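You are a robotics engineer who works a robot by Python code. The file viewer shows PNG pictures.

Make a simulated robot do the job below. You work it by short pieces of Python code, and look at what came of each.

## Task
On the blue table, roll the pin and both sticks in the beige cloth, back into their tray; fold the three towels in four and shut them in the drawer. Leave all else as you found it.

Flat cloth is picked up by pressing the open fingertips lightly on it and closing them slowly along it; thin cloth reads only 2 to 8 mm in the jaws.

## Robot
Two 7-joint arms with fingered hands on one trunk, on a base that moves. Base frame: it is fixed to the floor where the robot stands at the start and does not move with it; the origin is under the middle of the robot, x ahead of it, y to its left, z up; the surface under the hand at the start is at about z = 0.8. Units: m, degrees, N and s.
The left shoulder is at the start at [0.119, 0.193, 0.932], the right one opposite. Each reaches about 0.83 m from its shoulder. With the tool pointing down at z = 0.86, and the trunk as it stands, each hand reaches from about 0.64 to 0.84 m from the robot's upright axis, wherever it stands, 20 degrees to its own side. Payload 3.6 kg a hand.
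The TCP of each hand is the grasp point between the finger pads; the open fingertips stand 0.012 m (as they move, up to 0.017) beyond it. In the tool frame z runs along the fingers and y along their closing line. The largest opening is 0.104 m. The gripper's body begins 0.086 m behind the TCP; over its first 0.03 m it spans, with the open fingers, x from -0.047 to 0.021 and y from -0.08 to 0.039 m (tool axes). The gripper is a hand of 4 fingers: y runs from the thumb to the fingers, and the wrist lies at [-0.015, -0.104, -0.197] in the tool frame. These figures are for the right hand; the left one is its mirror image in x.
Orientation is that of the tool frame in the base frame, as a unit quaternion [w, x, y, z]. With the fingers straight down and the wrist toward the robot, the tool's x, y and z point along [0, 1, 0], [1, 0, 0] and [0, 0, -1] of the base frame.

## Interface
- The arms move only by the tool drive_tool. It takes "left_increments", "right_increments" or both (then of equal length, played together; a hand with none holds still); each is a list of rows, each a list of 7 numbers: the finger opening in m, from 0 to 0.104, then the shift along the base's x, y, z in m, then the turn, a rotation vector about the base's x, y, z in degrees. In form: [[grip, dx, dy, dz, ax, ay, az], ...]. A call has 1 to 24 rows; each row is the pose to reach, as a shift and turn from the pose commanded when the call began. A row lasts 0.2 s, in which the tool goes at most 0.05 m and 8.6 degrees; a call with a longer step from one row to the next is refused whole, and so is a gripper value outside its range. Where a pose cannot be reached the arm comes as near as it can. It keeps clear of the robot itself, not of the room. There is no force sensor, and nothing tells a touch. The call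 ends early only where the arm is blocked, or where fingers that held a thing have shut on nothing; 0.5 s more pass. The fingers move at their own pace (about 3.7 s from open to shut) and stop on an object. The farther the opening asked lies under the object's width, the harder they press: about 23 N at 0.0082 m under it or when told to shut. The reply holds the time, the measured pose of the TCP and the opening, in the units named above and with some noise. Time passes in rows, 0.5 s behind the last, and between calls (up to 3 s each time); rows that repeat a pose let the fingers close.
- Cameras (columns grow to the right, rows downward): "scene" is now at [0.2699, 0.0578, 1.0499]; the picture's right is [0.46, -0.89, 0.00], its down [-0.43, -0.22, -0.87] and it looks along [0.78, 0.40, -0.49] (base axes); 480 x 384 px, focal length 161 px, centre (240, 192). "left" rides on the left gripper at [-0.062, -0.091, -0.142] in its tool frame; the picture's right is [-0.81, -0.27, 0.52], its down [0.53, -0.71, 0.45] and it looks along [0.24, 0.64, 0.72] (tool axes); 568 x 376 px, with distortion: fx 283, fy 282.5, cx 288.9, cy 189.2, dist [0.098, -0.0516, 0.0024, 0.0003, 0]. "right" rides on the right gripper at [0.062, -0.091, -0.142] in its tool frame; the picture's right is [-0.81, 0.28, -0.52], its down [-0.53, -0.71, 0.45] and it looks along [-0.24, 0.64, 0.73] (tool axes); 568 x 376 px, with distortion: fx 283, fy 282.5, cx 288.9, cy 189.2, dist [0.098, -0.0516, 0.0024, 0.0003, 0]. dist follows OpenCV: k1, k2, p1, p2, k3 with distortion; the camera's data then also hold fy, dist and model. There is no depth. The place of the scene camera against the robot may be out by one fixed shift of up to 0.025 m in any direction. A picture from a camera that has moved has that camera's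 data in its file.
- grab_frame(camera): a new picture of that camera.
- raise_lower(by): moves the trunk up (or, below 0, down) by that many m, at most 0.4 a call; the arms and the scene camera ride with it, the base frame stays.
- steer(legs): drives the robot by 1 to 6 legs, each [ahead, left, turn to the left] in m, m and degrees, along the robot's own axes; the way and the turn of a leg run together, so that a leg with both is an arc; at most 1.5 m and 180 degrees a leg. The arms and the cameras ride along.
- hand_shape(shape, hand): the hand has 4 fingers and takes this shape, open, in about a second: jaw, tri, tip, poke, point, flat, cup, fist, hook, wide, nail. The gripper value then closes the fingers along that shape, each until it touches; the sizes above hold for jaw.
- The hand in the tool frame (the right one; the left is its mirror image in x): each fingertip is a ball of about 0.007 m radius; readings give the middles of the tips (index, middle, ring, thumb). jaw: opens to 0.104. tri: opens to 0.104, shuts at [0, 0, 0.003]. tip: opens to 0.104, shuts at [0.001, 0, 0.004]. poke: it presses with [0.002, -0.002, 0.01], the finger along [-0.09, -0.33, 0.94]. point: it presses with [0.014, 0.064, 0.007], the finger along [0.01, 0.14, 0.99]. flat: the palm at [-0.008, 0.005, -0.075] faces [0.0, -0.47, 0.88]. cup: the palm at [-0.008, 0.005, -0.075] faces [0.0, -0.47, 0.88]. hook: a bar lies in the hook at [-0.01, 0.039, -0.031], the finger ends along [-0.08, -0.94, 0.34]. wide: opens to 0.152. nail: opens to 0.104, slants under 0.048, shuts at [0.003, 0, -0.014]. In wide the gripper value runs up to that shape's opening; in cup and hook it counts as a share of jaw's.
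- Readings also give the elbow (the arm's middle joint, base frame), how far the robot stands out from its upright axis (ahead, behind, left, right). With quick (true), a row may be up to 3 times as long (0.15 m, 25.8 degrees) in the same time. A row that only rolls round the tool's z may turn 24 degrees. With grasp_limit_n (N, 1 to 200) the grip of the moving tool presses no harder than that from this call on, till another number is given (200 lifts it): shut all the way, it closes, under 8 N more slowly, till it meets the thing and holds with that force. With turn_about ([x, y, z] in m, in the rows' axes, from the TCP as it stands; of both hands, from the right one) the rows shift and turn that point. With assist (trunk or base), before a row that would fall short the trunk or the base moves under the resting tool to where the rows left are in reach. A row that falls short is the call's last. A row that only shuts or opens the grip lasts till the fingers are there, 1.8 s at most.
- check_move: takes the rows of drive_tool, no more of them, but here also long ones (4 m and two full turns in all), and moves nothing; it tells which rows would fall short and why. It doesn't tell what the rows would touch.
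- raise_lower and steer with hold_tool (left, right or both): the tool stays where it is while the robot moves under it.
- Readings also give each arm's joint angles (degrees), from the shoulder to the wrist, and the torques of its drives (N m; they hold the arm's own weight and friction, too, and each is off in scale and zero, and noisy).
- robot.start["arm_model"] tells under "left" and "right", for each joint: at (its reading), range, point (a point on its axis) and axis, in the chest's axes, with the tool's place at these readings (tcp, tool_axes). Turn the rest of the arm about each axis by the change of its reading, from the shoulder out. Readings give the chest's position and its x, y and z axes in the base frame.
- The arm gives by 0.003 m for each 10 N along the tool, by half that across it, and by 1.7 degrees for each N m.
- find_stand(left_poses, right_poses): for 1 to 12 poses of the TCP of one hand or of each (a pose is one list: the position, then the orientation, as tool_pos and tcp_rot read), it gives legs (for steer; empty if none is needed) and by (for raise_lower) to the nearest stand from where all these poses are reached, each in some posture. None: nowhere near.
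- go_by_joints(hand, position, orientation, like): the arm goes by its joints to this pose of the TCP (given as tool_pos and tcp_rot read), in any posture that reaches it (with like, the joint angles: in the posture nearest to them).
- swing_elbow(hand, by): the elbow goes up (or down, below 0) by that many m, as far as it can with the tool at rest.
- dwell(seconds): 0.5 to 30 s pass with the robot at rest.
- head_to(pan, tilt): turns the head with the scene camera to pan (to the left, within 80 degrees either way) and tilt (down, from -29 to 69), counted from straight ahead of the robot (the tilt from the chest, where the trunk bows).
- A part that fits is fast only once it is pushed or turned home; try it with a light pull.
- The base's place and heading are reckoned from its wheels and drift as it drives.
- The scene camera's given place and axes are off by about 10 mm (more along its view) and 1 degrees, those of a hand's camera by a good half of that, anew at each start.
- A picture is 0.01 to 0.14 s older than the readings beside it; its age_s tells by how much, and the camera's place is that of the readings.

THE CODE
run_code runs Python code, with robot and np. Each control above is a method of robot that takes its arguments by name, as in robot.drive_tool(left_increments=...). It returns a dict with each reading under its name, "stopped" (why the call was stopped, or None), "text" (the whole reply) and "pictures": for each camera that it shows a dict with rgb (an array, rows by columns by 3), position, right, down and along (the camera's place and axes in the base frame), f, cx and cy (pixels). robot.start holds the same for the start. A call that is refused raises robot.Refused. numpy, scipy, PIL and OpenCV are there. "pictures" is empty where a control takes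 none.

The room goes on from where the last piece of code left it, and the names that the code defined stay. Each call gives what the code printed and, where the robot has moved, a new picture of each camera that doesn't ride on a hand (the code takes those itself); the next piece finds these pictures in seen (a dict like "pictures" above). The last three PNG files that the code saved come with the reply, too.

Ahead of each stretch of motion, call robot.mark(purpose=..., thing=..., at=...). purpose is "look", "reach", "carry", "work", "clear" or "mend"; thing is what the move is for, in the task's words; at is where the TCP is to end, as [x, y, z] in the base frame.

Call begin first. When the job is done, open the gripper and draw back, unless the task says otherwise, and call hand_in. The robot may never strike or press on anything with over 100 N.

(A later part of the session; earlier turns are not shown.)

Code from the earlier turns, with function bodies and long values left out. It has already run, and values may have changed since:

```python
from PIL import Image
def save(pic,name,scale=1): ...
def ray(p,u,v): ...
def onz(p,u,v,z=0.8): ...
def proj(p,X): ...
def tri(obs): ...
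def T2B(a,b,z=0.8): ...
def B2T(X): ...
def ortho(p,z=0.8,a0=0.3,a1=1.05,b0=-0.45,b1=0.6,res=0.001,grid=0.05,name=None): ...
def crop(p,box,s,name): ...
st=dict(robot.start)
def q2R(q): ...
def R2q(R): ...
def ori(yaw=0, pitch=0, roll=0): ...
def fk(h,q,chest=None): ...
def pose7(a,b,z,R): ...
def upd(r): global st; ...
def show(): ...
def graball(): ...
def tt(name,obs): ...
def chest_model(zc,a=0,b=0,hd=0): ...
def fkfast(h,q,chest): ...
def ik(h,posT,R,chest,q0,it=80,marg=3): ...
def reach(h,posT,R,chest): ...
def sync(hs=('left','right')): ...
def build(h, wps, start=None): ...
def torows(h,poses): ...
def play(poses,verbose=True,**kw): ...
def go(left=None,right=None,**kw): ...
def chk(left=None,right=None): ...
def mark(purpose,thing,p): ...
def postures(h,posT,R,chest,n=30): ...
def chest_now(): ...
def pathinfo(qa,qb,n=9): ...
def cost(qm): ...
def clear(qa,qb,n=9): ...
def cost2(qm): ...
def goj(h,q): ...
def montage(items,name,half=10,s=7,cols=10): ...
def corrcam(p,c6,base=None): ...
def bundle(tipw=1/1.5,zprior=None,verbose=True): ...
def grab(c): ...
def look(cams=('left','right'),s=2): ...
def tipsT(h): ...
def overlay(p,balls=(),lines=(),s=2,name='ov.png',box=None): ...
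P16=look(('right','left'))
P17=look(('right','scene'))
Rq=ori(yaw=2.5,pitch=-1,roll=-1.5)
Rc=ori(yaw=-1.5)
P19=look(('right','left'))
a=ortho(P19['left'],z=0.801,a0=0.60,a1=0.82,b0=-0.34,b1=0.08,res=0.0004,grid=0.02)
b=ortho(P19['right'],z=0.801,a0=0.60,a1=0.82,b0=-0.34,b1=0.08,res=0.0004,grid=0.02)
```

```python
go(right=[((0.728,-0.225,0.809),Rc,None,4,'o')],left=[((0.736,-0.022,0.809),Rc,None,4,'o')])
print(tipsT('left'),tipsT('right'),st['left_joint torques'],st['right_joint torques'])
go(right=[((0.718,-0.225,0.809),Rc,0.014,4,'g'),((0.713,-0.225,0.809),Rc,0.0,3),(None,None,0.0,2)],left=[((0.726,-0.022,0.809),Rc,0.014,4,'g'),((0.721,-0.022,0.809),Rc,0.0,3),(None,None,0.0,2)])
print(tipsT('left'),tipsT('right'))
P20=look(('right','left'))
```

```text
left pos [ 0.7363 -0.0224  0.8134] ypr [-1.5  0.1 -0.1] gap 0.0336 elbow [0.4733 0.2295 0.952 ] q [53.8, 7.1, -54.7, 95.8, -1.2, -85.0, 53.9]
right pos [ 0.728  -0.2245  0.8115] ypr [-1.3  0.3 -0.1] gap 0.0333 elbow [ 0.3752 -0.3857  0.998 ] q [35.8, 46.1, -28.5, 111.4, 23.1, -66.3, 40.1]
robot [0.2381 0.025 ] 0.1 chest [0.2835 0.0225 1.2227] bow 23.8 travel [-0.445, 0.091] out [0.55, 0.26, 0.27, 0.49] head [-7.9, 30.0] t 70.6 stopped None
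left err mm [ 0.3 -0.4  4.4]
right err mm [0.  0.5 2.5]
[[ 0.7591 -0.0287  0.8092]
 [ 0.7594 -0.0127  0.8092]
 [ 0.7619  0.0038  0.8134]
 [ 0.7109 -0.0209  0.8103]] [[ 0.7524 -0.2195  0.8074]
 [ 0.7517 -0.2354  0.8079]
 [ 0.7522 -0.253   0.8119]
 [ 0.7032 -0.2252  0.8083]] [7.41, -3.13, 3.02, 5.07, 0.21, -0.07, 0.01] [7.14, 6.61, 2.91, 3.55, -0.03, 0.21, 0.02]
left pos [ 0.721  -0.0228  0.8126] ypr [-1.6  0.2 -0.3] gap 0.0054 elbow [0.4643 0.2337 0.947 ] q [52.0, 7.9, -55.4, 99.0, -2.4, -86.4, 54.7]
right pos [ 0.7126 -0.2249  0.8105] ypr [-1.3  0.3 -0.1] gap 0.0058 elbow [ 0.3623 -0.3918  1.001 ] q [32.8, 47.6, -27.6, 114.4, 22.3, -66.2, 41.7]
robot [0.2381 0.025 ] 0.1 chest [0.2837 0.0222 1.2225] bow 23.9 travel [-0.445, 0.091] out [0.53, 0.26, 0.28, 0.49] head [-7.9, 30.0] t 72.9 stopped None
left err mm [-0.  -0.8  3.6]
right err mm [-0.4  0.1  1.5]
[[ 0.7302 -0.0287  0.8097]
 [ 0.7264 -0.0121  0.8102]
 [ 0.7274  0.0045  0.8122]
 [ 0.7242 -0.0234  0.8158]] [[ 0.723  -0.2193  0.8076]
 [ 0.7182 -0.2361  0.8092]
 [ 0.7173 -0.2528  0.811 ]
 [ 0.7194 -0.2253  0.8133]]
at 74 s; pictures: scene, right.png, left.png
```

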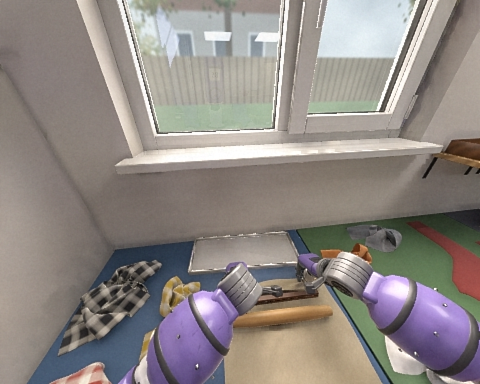

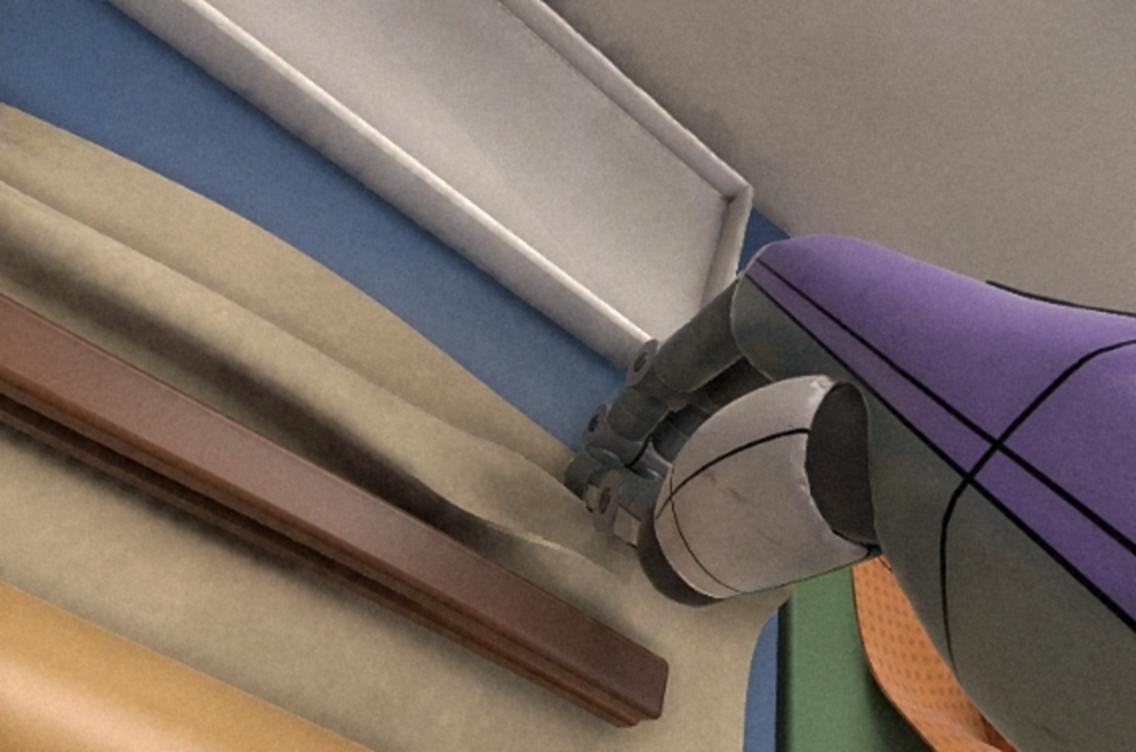

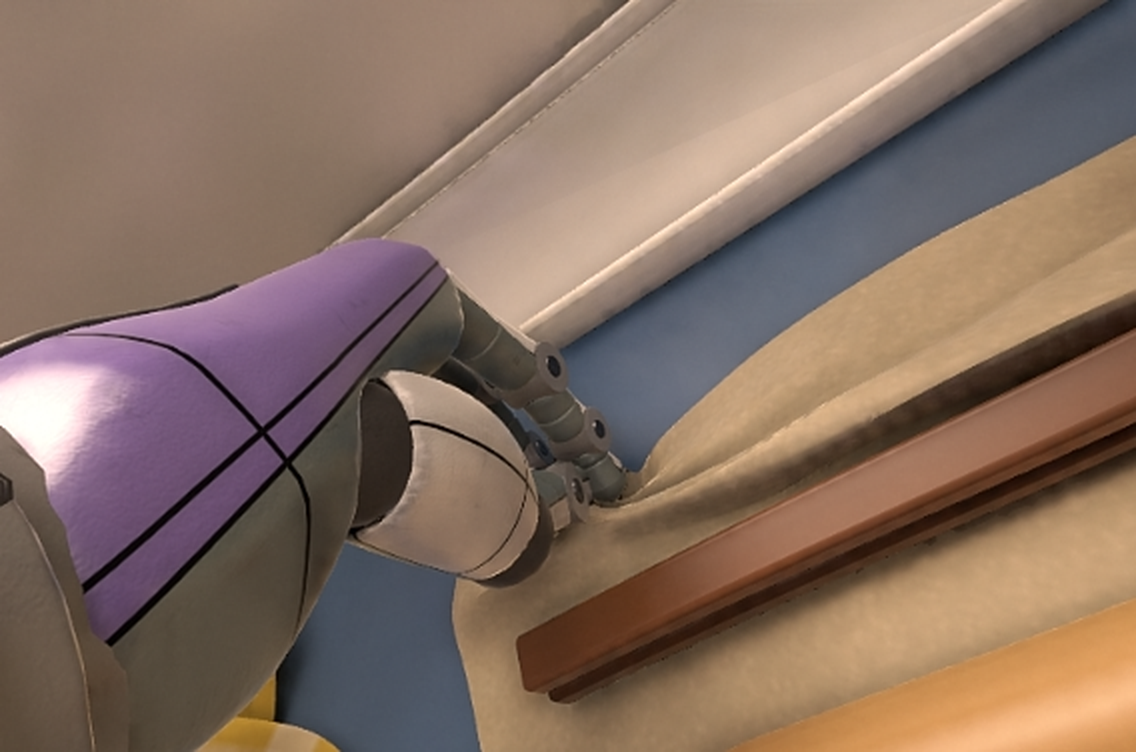

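```python
def gam(p,box,s,name,g=0.7):
    a=np.asarray(p['rgb']).astype(float)/255; a=(255*a**g).astype(np.uint8)
    im=Image.fromarray(a).crop(box); im=im.resize((int(im.width*s),int(im.height*s)),Image.BICUBIC)
    if name: im.save(name)
    return np.asarray(im)
Image.fromarray(np.hstack([gam(P20['left'],(240,190,370,310),6,None),gam(P20['right'],(220,190,350,310),6,None)])).save('z.png')
print(st['left_fingertips'],st['right_fingertips'])
```

```text
[[-0.0056, 0.0094, 0.003], [0.0109, 0.0051, 0.0024], [0.0275, 0.0056, 0.0003], [-0.0005, 0.0032, -0.0032]] [[0.0059, 0.0102, 0.0029], [-0.011, 0.0058, 0.0013], [-0.0278, 0.0053, -0.0004], [-0.0002, 0.0068, -0.0028]]
at 74 s; pictures: z.png
```

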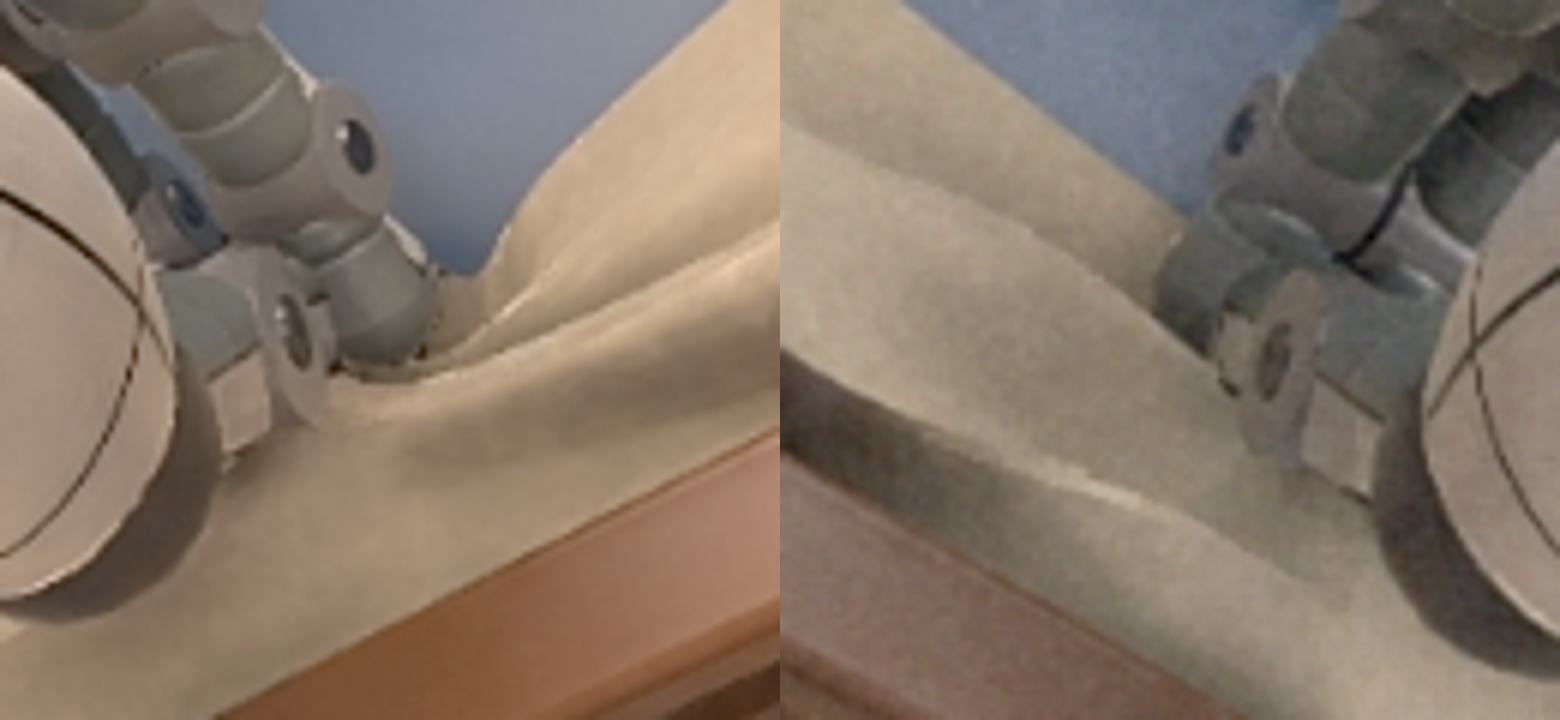

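```python
mark('work','beige cloth',(0.71,-0.225,0.835))
go(right=[((0.711,-0.225,0.835),Rc,0.0,4,'io')],left=[((0.719,-0.022,0.835),Rc,0.0,4,'io')])
print(st['left_fingertips'],st['right_fingertips'])
P21=look(('right','left'))
```

```text
STOPPED stopped in row 4 (right hand): the held thing left the tool; the commanded pose is now the measured one
clock: 75.5
left_tool_pos: [0.6609, 0.284, 0.8355]
left_tcp_rot: [0.0, 0.549, 0.836, -0.001]
left_finger_gap: 0.0019
left_shape: jaw
left_fingertips: [[-0.0066, 0.0018, 0.0037], [0.0124, 0.0048, 0.0031], [0.027, 0.0046, -0.0004], [0.0013, 0.0049, -0.0039]]
left_joint angles: [53.7, 8.0, -55.3, 102.1, -0.7, -90.7, 54.4]
left_joint torques: [10.23, -4.88, 5.18, 7.98, -0.42, 0.52, 0.07]
left_elbow: [0.329, 0.412, 0.953]
right_tool_pos: [0.7395, 0.0962, 0.8353]
right_tcp_rot: [0.002, 0.547, 0.837, 0.001]
right_finger_gap: 0.0
right_shape: jaw
right_fingertips: [[0.0062, 0.0055, 0.005], [-0.0104, 0
left pos [ 0.719  -0.0219  0.8355] ypr [-1.6 -0.1 -0.1] gap 0.0019 elbow [0.4723 0.2344 0.953 ] q [53.7, 8.0, -55.3, 102.1, -0.7, -90.7, 54.4]
right pos [ 0.7109 -0.2253  0.8353] ypr [-1.3  0.2 -0.1] gap 0.0 elbow [ 0.3652 -0.3976  1.009 ] q [33.8, 49.2, -26.3, 117.9, 24.6, -69.9, 42.0]
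robot [0.2381 0.025 ] 0.1 chest [0.2842 0.0222 1.2232] bow 23.8 travel [-0.445, 0.091] out [0.52, 0.26, 0.28, 0.5] head [-7.9, 30.0] t 75.5 stopped stopped in row 4 (right hand): the held thing left the tool; the commanded pose is now the measured one
left err mm [0. 0. 0.]
right err mm [0. 0. 0.]
[[-0.0066, 0.0018, 0.0037], [0.0124, 0.0048, 0.0031], [0.027, 0.0046, -0.0004], [0.0013, 0.0049, -0.0039]] [[0.0062, 0.0055, 0.005], [-0.0104, 0.0033, 0.0038], [-0.0278, 0.0026, 0.0001], [0.0001, -0.0023, 0.002]]
at 76 s; pictures: scene, right.png, left.png
```

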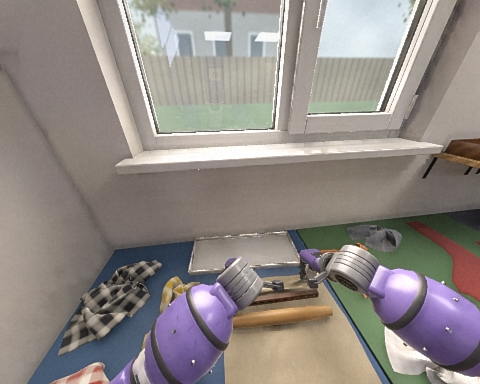

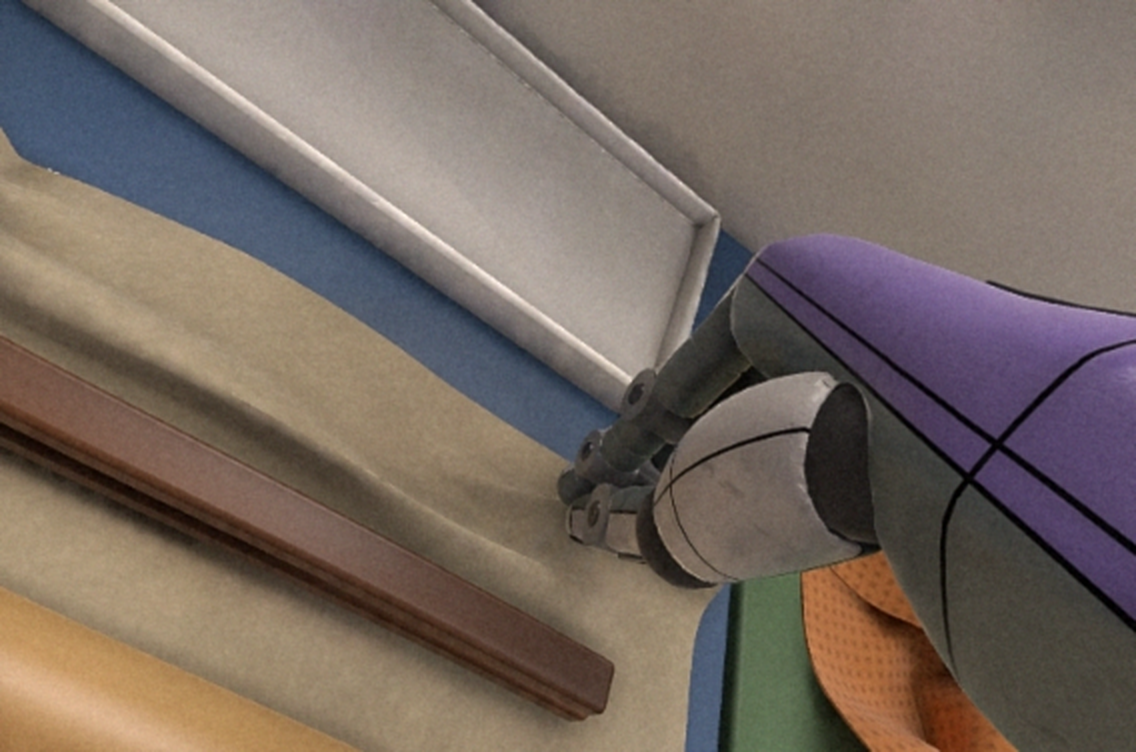

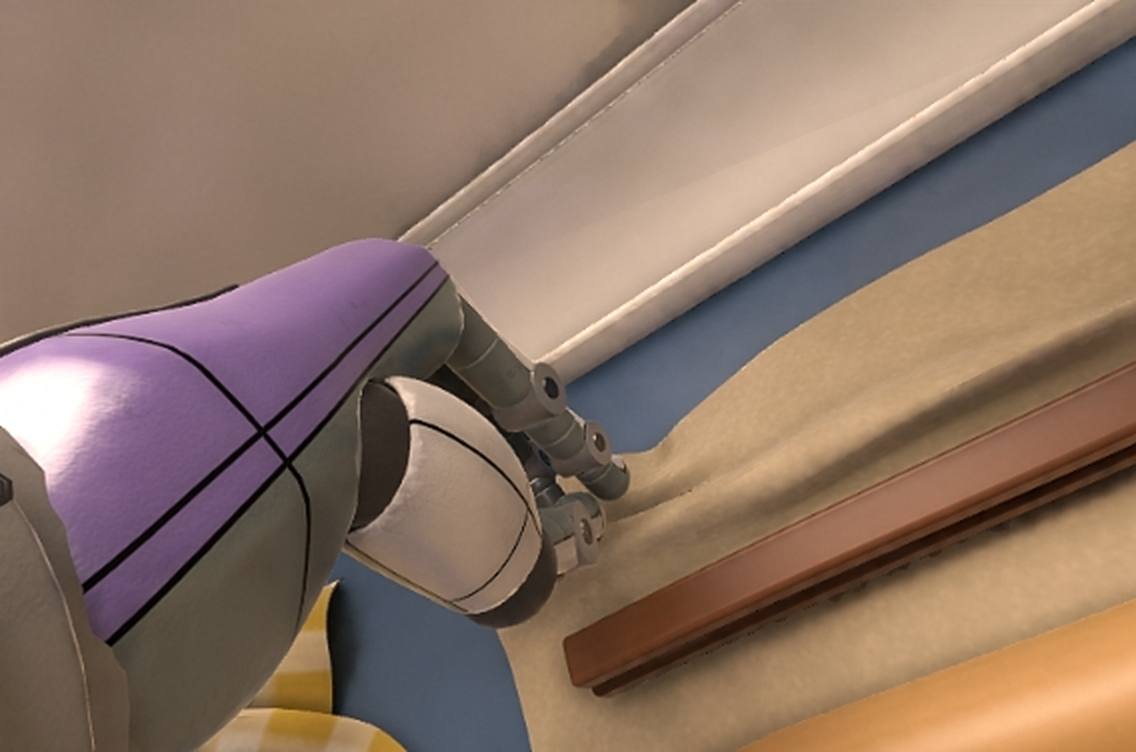

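```python
a=ortho(P21['left'],z=0.803,a0=0.62,a1=0.80,b0=-0.34,b1=0.08,res=0.0003,grid=0.02)
b=ortho(P21['right'],z=0.803,a0=0.62,a1=0.80,b0=-0.34,b1=0.08,res=0.0003,grid=0.02)
Image.fromarray(np.vstack([a,b])).save('o.png'); print(tipsT('left'),tipsT('right'),B2T(P21['left']['position']),B2T(P21['right']['position']))
```

```text
[[ 0.7206 -0.0286  0.8318]
 [ 0.7241 -0.0097  0.8324]
 [ 0.7243  0.0049  0.8359]
 [ 0.7239 -0.0207  0.8394]] [[ 0.7165 -0.2193  0.8303]
 [ 0.7139 -0.2358  0.8315]
 [ 0.7128 -0.2532  0.8353]
 [ 0.7086 -0.2252  0.8333]] [ 0.6338 -0.0827  0.9801] [ 0.6295 -0.1567  0.9718]
at 76 s; pictures: o.png
```

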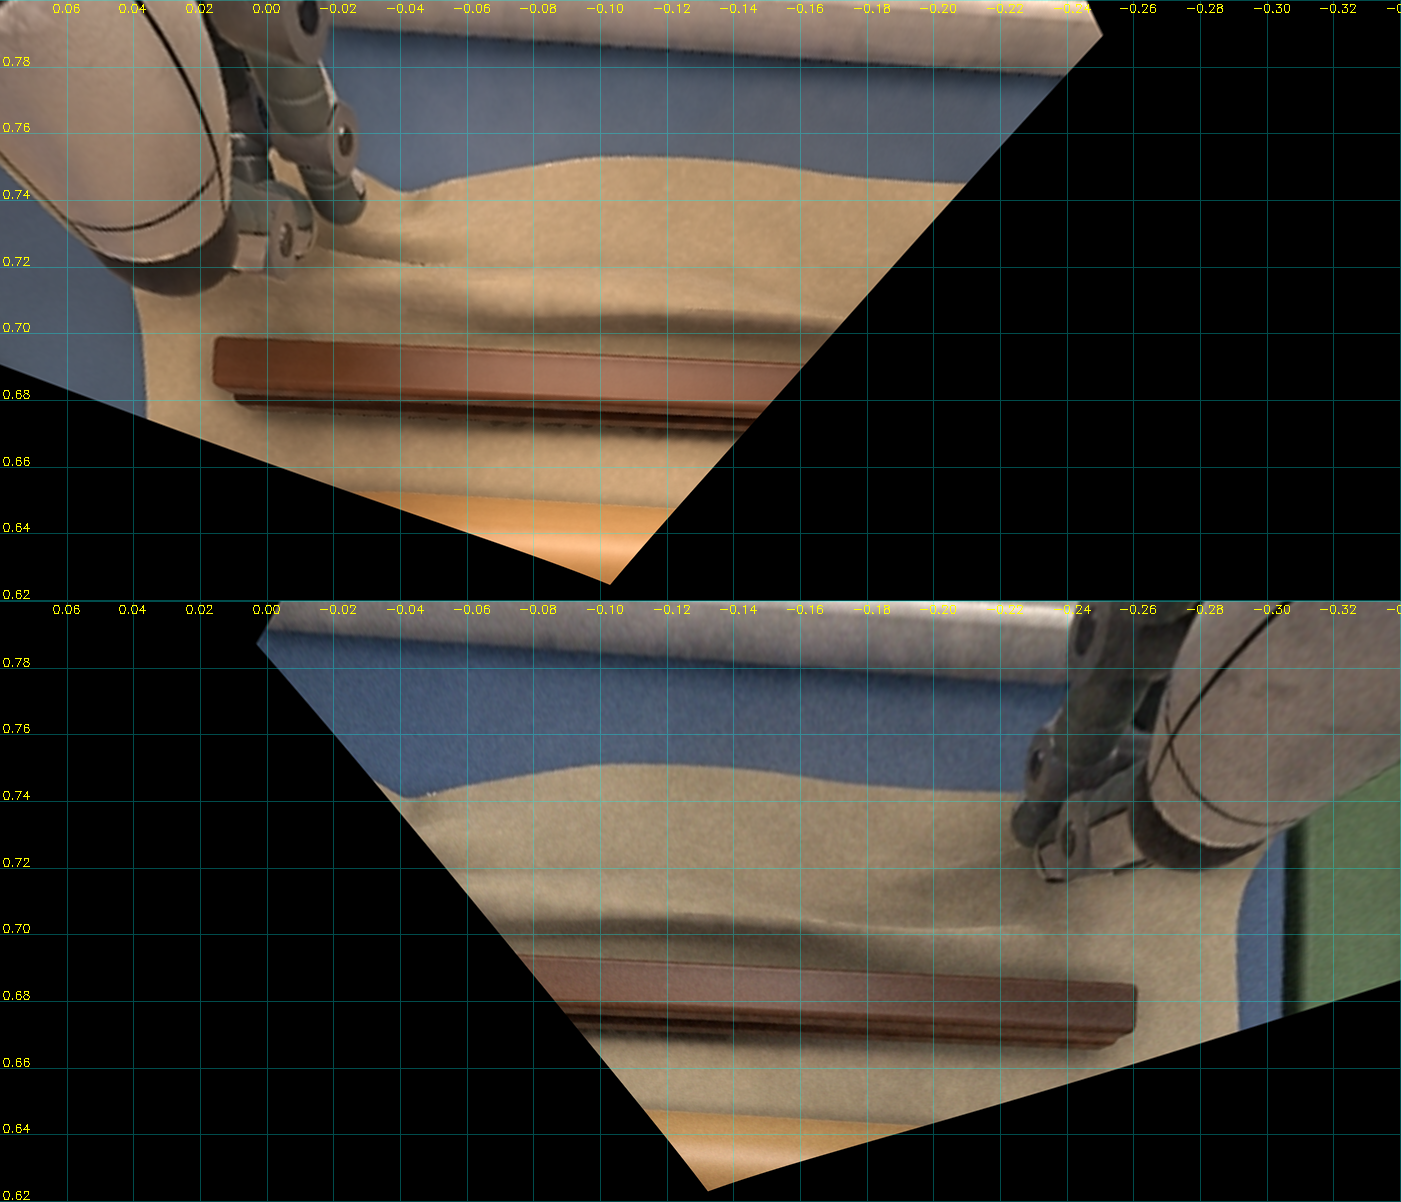

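```python
mark('mend','beige cloth',(0.713,-0.215,0.807))
Rc4=ori(yaw=-2,pitch=4)
go(right=[((0.714,-0.215,0.835),Rc4,0.033,6),((0.7145,-0.215,0.807),Rc4,0.033,4,'o')],left=[((0.722,-0.03,0.835),Rc4,0.033,6),((0.7225,-0.03,0.808),Rc4,0.033,4,'o')],grasp_limit_n=12)
print(tipsT('left'),tipsT('right'),st['left_joint torques'],st['right_joint torques'])
P22=look(('right','left'))
```

```text
left pos [ 0.7218 -0.0306  0.8148] ypr [-2.1  3.8 -0.2] gap 0.0326 elbow [0.4616 0.2327 0.946 ] q [51.6, 7.8, -57.7, 99.1, -6.1, -84.4, 56.8]
right pos [ 0.7141 -0.2139  0.8126] ypr [-1.8  3.9 -0.1] gap 0.0336 elbow [ 0.3559 -0.3844  0.993 ] q [30.8, 45.9, -27.6, 115.9, 16.6, -64.7, 44.0]
robot [0.2381 0.025 ] 0.1 chest [0.2823 0.0227 1.2235] bow 23.7 travel [-0.445, 0.091] out [0.54, 0.26, 0.27, 0.49] head [-7.9, 30.0] t 78.7 stopped None
left err mm [-0.7 -0.6  6.8]
right err mm [-0.4  1.1  5.6]
[[ 0.745  -0.0367  0.812 ]
 [ 0.7467 -0.0203  0.8124]
 [ 0.7463 -0.0048  0.8163]
 [ 0.6992 -0.0292  0.8101]] [[ 0.7374 -0.2084  0.8105]
 [ 0.7384 -0.2256  0.8105]
 [ 0.7376 -0.2425  0.8142]
 [ 0.6902 -0.2142  0.8087]] [5.79, -2.16, 2.57, 2.67, 0.33, -0.24, -0.06] [3.96, 6.89, 1.06, 1.5, 0.09, -0.21, -0.11]
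at 79 s; pictures: scene, right.png, left.png
```

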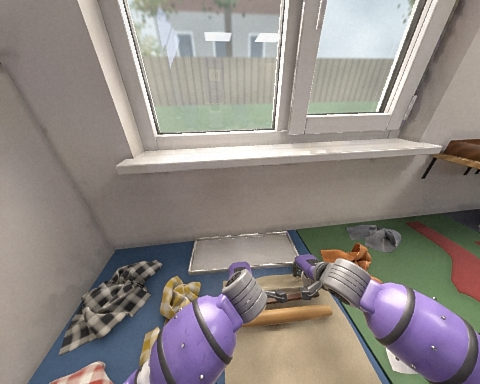

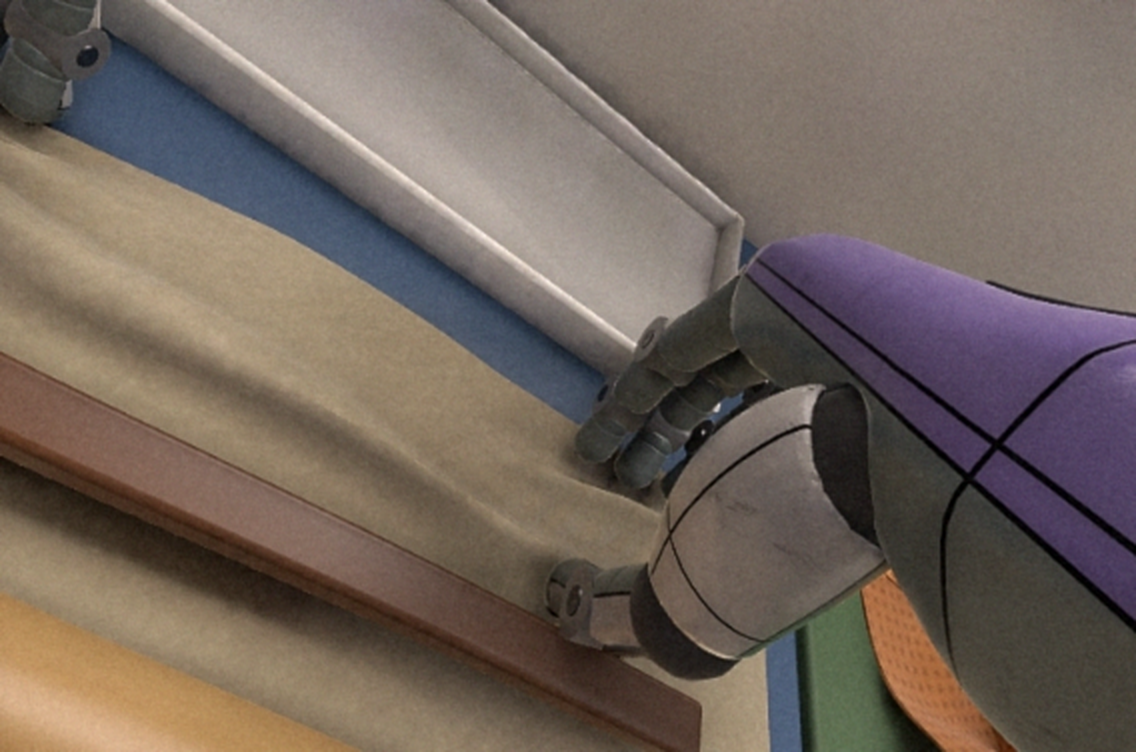

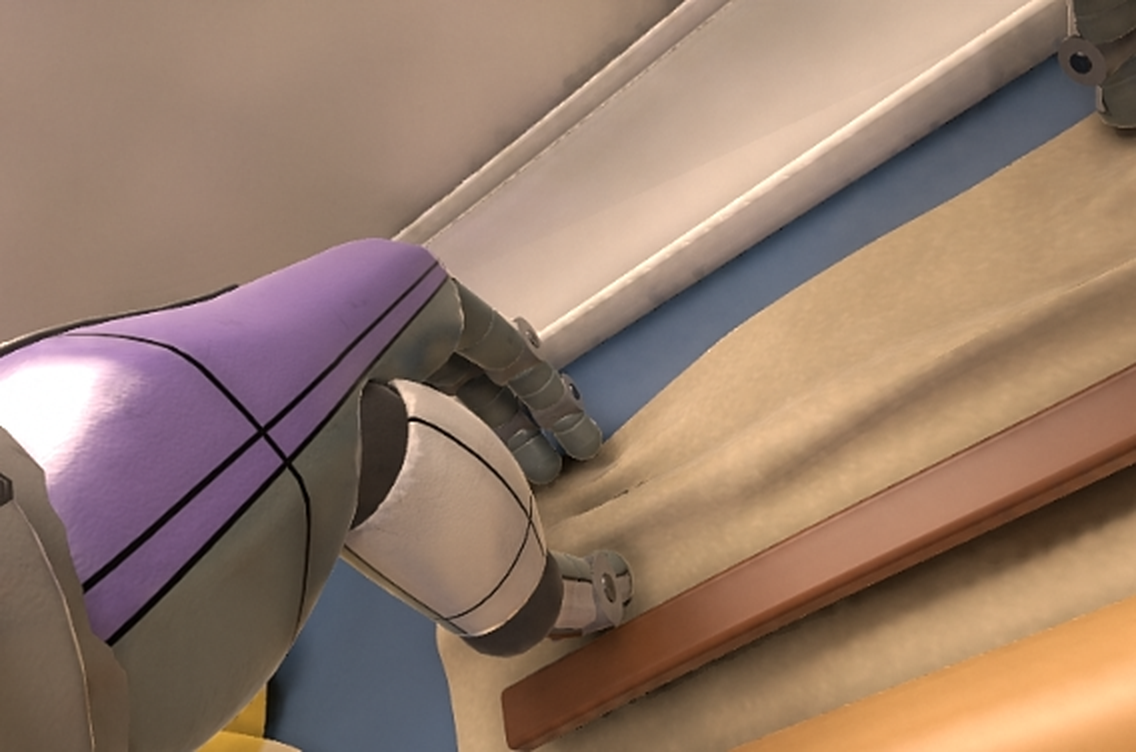

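```python
Rc1=ori(yaw=-2,pitch=1)
go(right=[((0.7145,-0.215,0.807),Rc1,0.033,1),((0.711,-0.215,0.807),Rc1,0.016,4,'g')],left=[((0.7225,-0.03,0.808),Rc1,0.033,1),((0.719,-0.03,0.808),Rc1,0.016,4,'g')])
print(tipsT('left'),tipsT('right'),st['left_joint torques'],st['right_joint torques'])
P23=look(('right','left'))
Image.fromarray(np.hstack([gam(P23['left'],(240,190,370,320),6,None),gam(P23['right'],(220,190,350,320),6,None)])).save('z.png')
```

```text
left pos [ 0.7206 -0.0304  0.8117] ypr [-2.2  1.5 -0.2] gap 0.0134 elbow [0.4639 0.2305 0.947 ] q [52.0, 7.4, -56.8, 98.4, -3.8, -85.4, 55.6]
right pos [ 0.7119 -0.2147  0.8095] ypr [-1.7  1.2 -0. ] gap 0.0157 elbow [ 0.3613 -0.3847  0.994 ] q [32.2, 45.9, -28.0, 115.2, 19.4, -66.8, 42.9]
robot [0.2381 0.025 ] 0.1 chest [0.2837 0.0224 1.2232] bow 23.8 travel [-0.445, 0.091] out [0.53, 0.26, 0.27, 0.49] head [-7.9, 30.0] t 80.8 stopped None
left err mm [ 1.6 -0.4  3.7]
right err mm [0.9 0.3 2.5]
[[ 0.7283 -0.0366  0.8102]
 [ 0.7322 -0.0199  0.8095]
 [ 0.729  -0.003   0.8119]
 [ 0.7134 -0.0315  0.8117]] [[ 0.7207 -0.2086  0.8069]
 [ 0.7232 -0.226   0.8077]
 [ 0.7211 -0.2426  0.8097]
 [ 0.7055 -0.2137  0.8089]] [6.22, -2.68, 2.59, 5.15, 0.53, -0.72, -0.06] [5.76, 6.89, 2.75, 2.89, -0.09, 0.06, 0.0]
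at 81 s; pictures: scene, right.png, left.png, z.png
```

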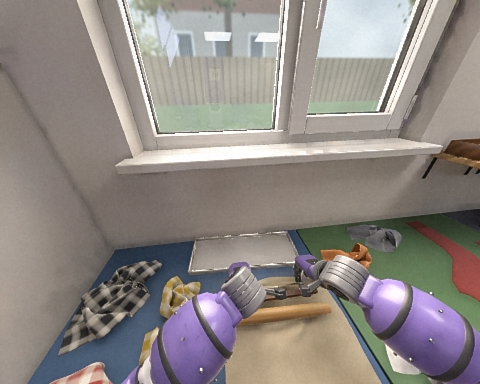

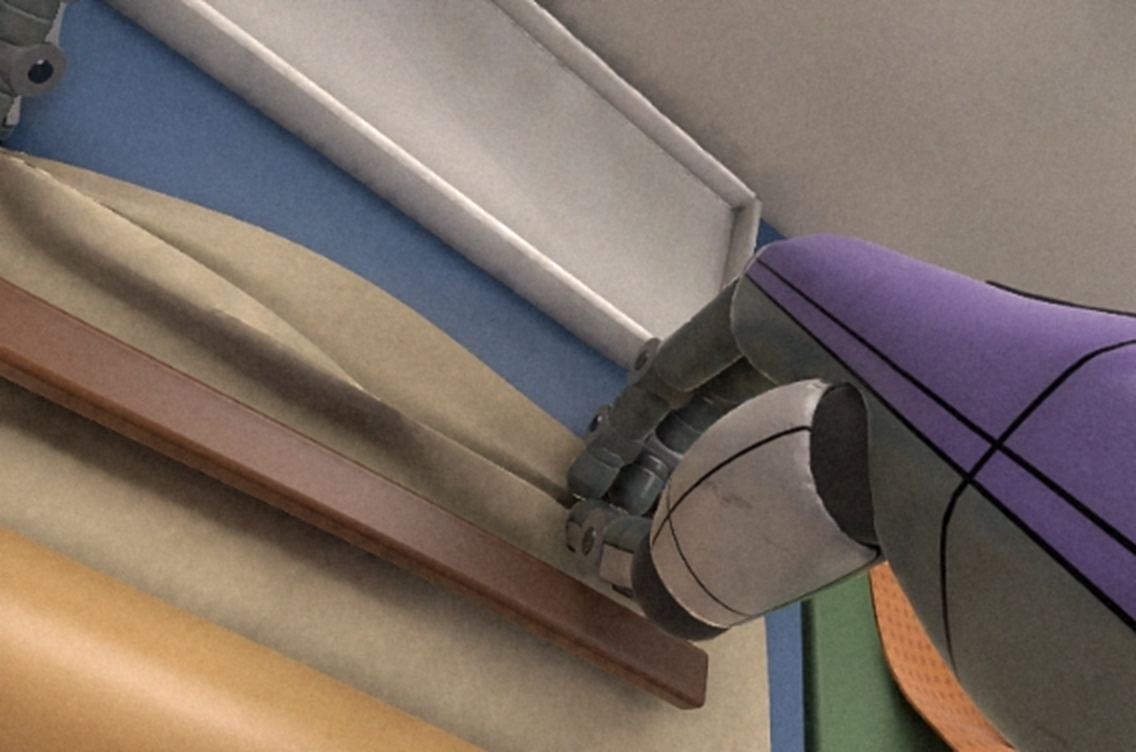

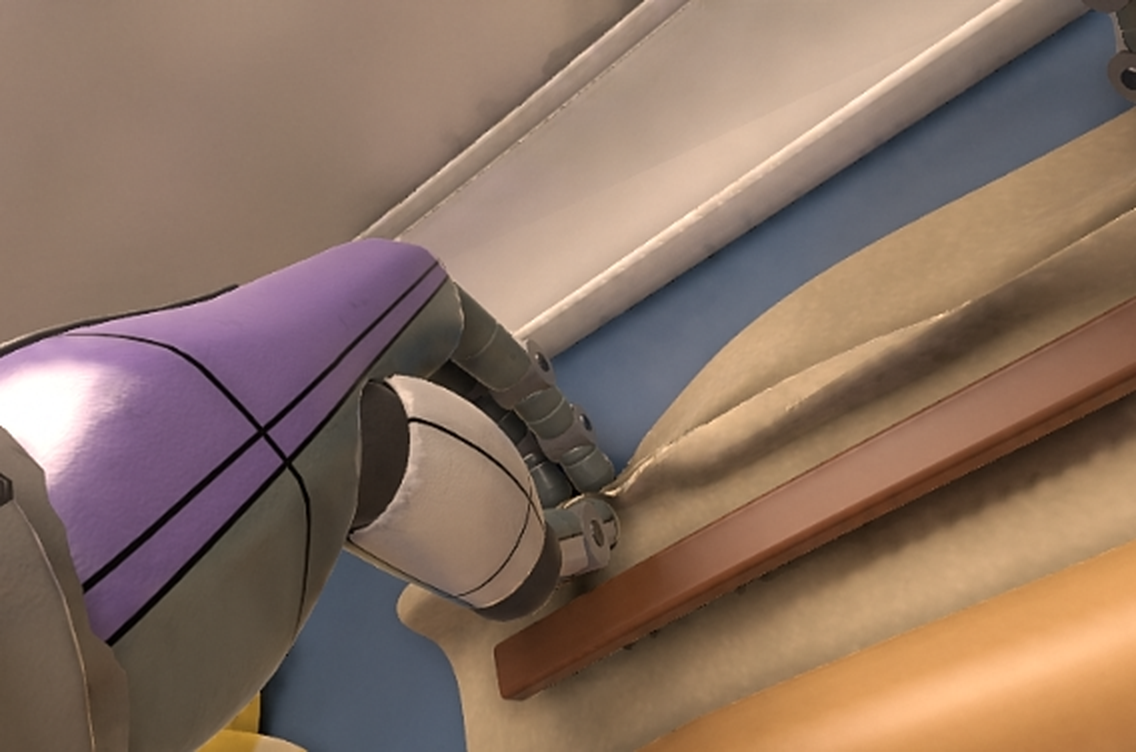

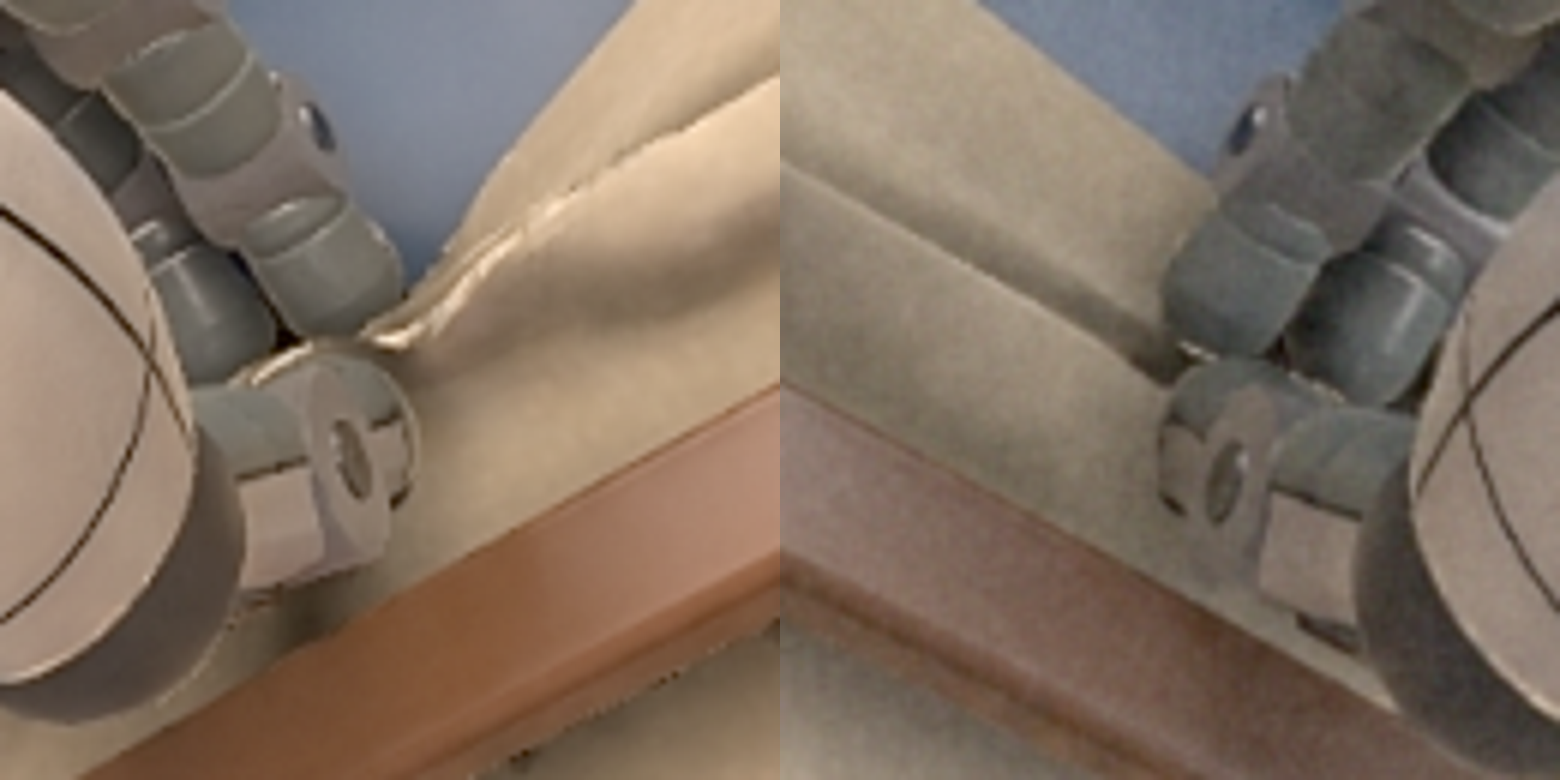

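```python
go(right=[((0.711,-0.215,0.8085),Rc1,0.0,1),(None,None,0.0,1)],left=[((0.719,-0.03,0.8105),Rc1,0.0,1),(None,None,0.0,1)])
print(tipsT('left'),tipsT('right'))
mark('work','beige cloth',(0.70,-0.215,0.835))
go(right=[((0.703,-0.215,0.832),Rc1,0.0,4,'io')],left=[((0.711,-0.03,0.834),Rc1,0.0,4,'io')])
print(st['left_fingertips'],st['right_fingertips'])
P24=look(('right','left'))
```

```text
left pos [ 0.7195 -0.0309  0.8129] ypr [-2.2  1.3 -0.3] gap 0.0054 elbow [0.4639 0.2305 0.947 ] q [52.0, 7.3, -56.7, 98.6, -3.6, -85.8, 55.4]
right pos [ 0.711  -0.2151  0.8101] ypr [-1.7  1.1  0. ] gap 0.0093 elbow [ 0.3608 -0.3856  0.995 ] q [32.1, 46.0, -27.9, 115.4, 19.5, -67.1, 42.9]
robot [0.2381 0.025 ] 0.1 chest [0.2838 0.0222 1.2231] bow 23.8 travel [-0.445, 0.091] out [0.52, 0.26, 0.27, 0.49] head [-7.9, 30.0] t 82.0 stopped None
left err mm [ 0.5 -0.9  2.4]
right err mm [-0.  -0.1  1.6]
[[ 0.7257 -0.0358  0.8095]
 [ 0.7273 -0.0202  0.8099]
 [ 0.7245 -0.0039  0.813 ]
 [ 0.7131 -0.0306  0.8111]] [[ 0.7192 -0.2098  0.8074]
 [ 0.719  -0.2265  0.8082]
 [ 0.7167 -0.2425  0.8103]
 [ 0.706  -0.2144  0.8098]]
left pos [ 0.7108 -0.0302  0.8345] ypr [-2.2  1.  -0.1] gap 0.0035 elbow [0.4657 0.2297 0.948 ] q [52.2, 7.2, -56.1, 103.0, -3.2, -90.6, 54.5]
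right pos [ 0.7025 -0.2147  0.8325] ypr [-1.7  0.9 -0.1] gap 0.0054 elbow [ 0.3597 -0.3928  1.002 ] q [31.9, 47.9, -26.4, 120.0, 21.3, -70.7, 43.8]
robot [0.2381 0.025 ] 0.1 chest [0.2841 0.0222 1.2232] bow 23.8 travel [-0.445, 0.091] out [0.52, 0.26, 0.27, 0.49] head [-7.9, 30.0] t 83.4 stopped None
left err mm [-0.2 -0.2  0.5]
right err mm [-0.5  0.3  0.5]
[[-0.0053, 0.007, 0.0046], [0.0112, 0.0061, 0.0032], [0.0275, 0.0021, -0.0006], [-0.0001, -0.0068, 0.0023]] [[0.0071, 0.0087, 0.0028], [-0.0114, 0.0064, 0.0027], [-0.0272, 0.0038, 0.0005], [0.0007, -0.0032, 0.0001]]
at 84 s; pictures: scene, right.png, left.png
```

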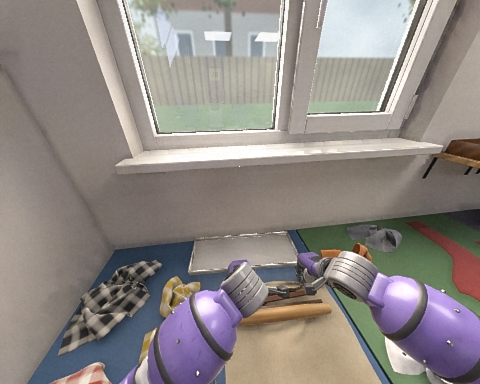

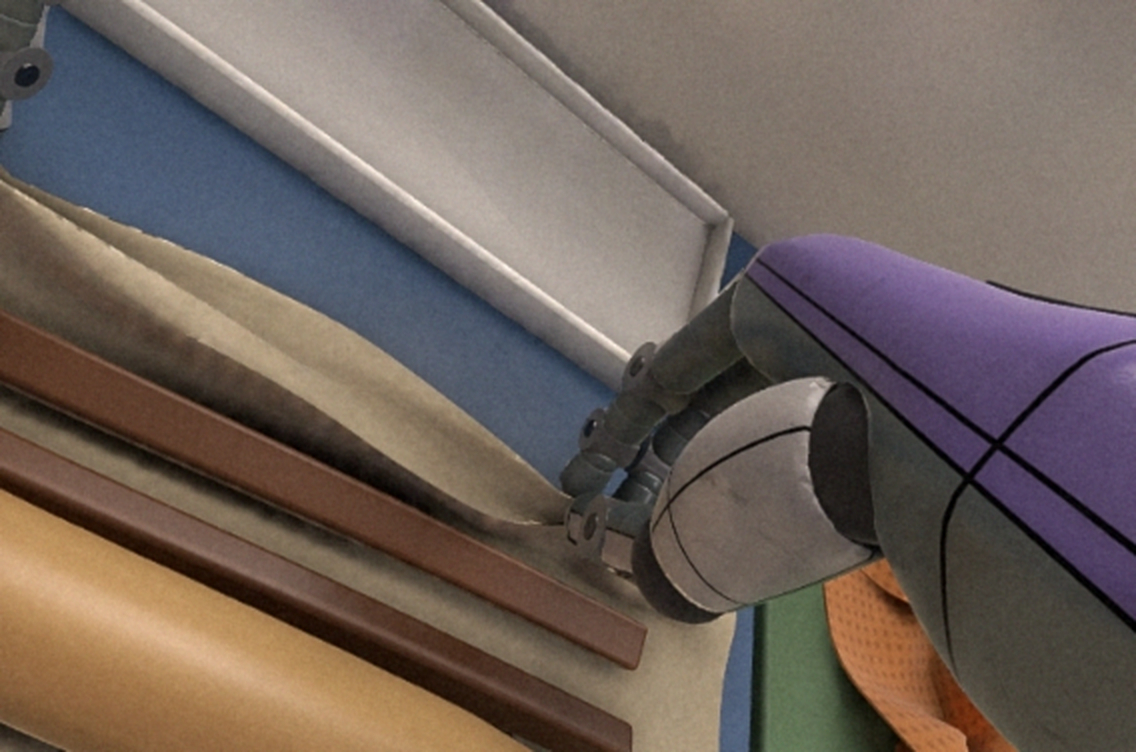

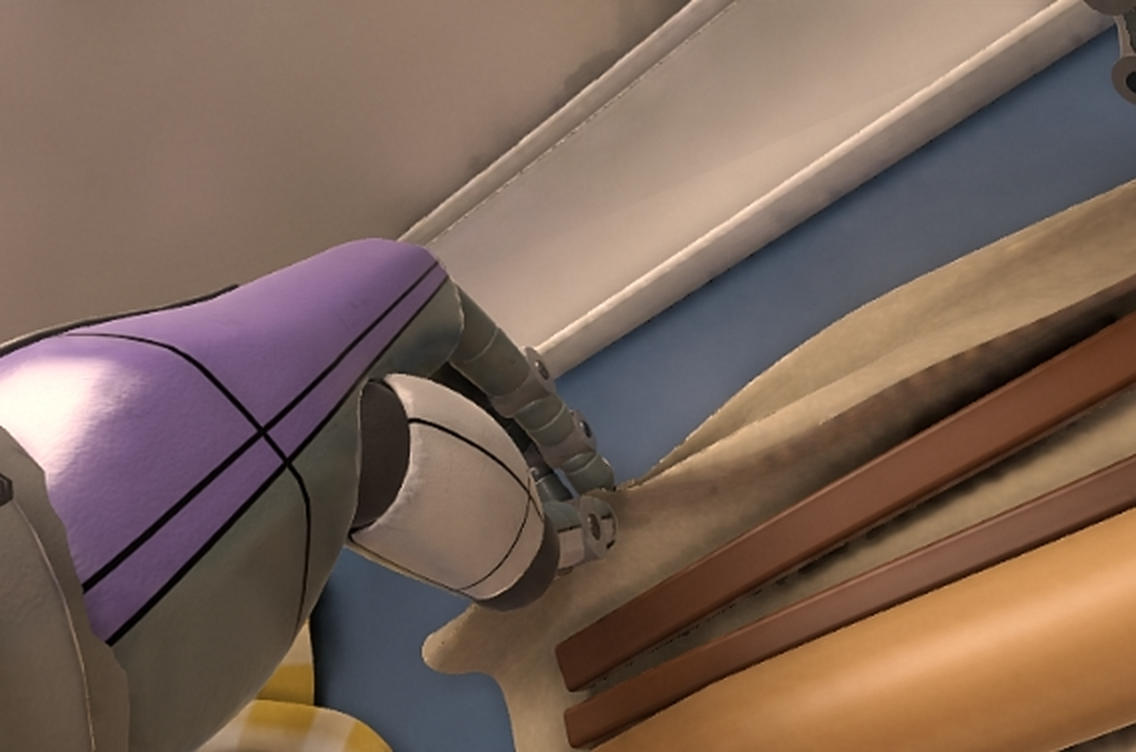

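```python
mark('work','beige cloth',(0.628,-0.215,0.882))
R5=ori(yaw=-2,pitch=5)
def both(wps,dl=(0.005,0.0,0.001),bl=-0.03,br=-0.215,**kw):
    Lw=[((w[0]+dl[0],bl,w[1]+dl[2]),)+tuple(w[2:]) for w in wps]; Rw=[((w[0],br,w[1]),)+tuple(w[2:]) for w in wps]
    return dict(left=Lw,right=Rw)
w=both([(0.685,0.845,Rc1,None,3,'i'),(0.655,0.862,R5,None,4),(0.628,0.882,R5,None,4,'o')])
chk(**w); go(**w)
P25=look(('right','left','scene'))
```

```text
every row is in reach
left fingertips at the last pose, as now bent (base frame): [[0.595, 0.239, 0.88], [0.588, 0.253, 0.881], [0.578, 0.266, 0.883], [0.58, 0.238, 0.88]]
right fingertips at the last pose, as now bent (base frame): [[0.665, 0.08, 0.88], [0.67, 0.063, 0.881], [0.674, 0.046, 0.882], [0.656, 0.07, 0.882]]
left pos [ 0.6329 -0.0301  0.8833] ypr [-2.   4.9  0.3] gap 0.0035 elbow [0.4423 0.234  0.935 ] q [48.0, 8.3, -62.5, 122.5, -11.8, -105.5, 57.0]
right pos [ 0.6277 -0.2155  0.882 ] ypr [-1.8  5.  -0. ] gap 0.0054 elbow [ 0.3062 -0.4341  1.0459] q [15.3, 59.3, -17.2, 141.0, 17.3, -72.7, 55.1]
robot [0.2381 0.025 ] 0.1 chest [0.2843 0.0221 1.2227] bow 23.9 travel [-0.445, 0.091] out [0.44, 0.26, 0.29, 0.53] head [-7.9, 30.0] t 86.5 stopped None
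left err mm [-0.1 -0.1  0.3]
right err mm [-0.3 -0.5  0. ]
at 87 s; pictures: scene, right.png, left.png, scene.png
```

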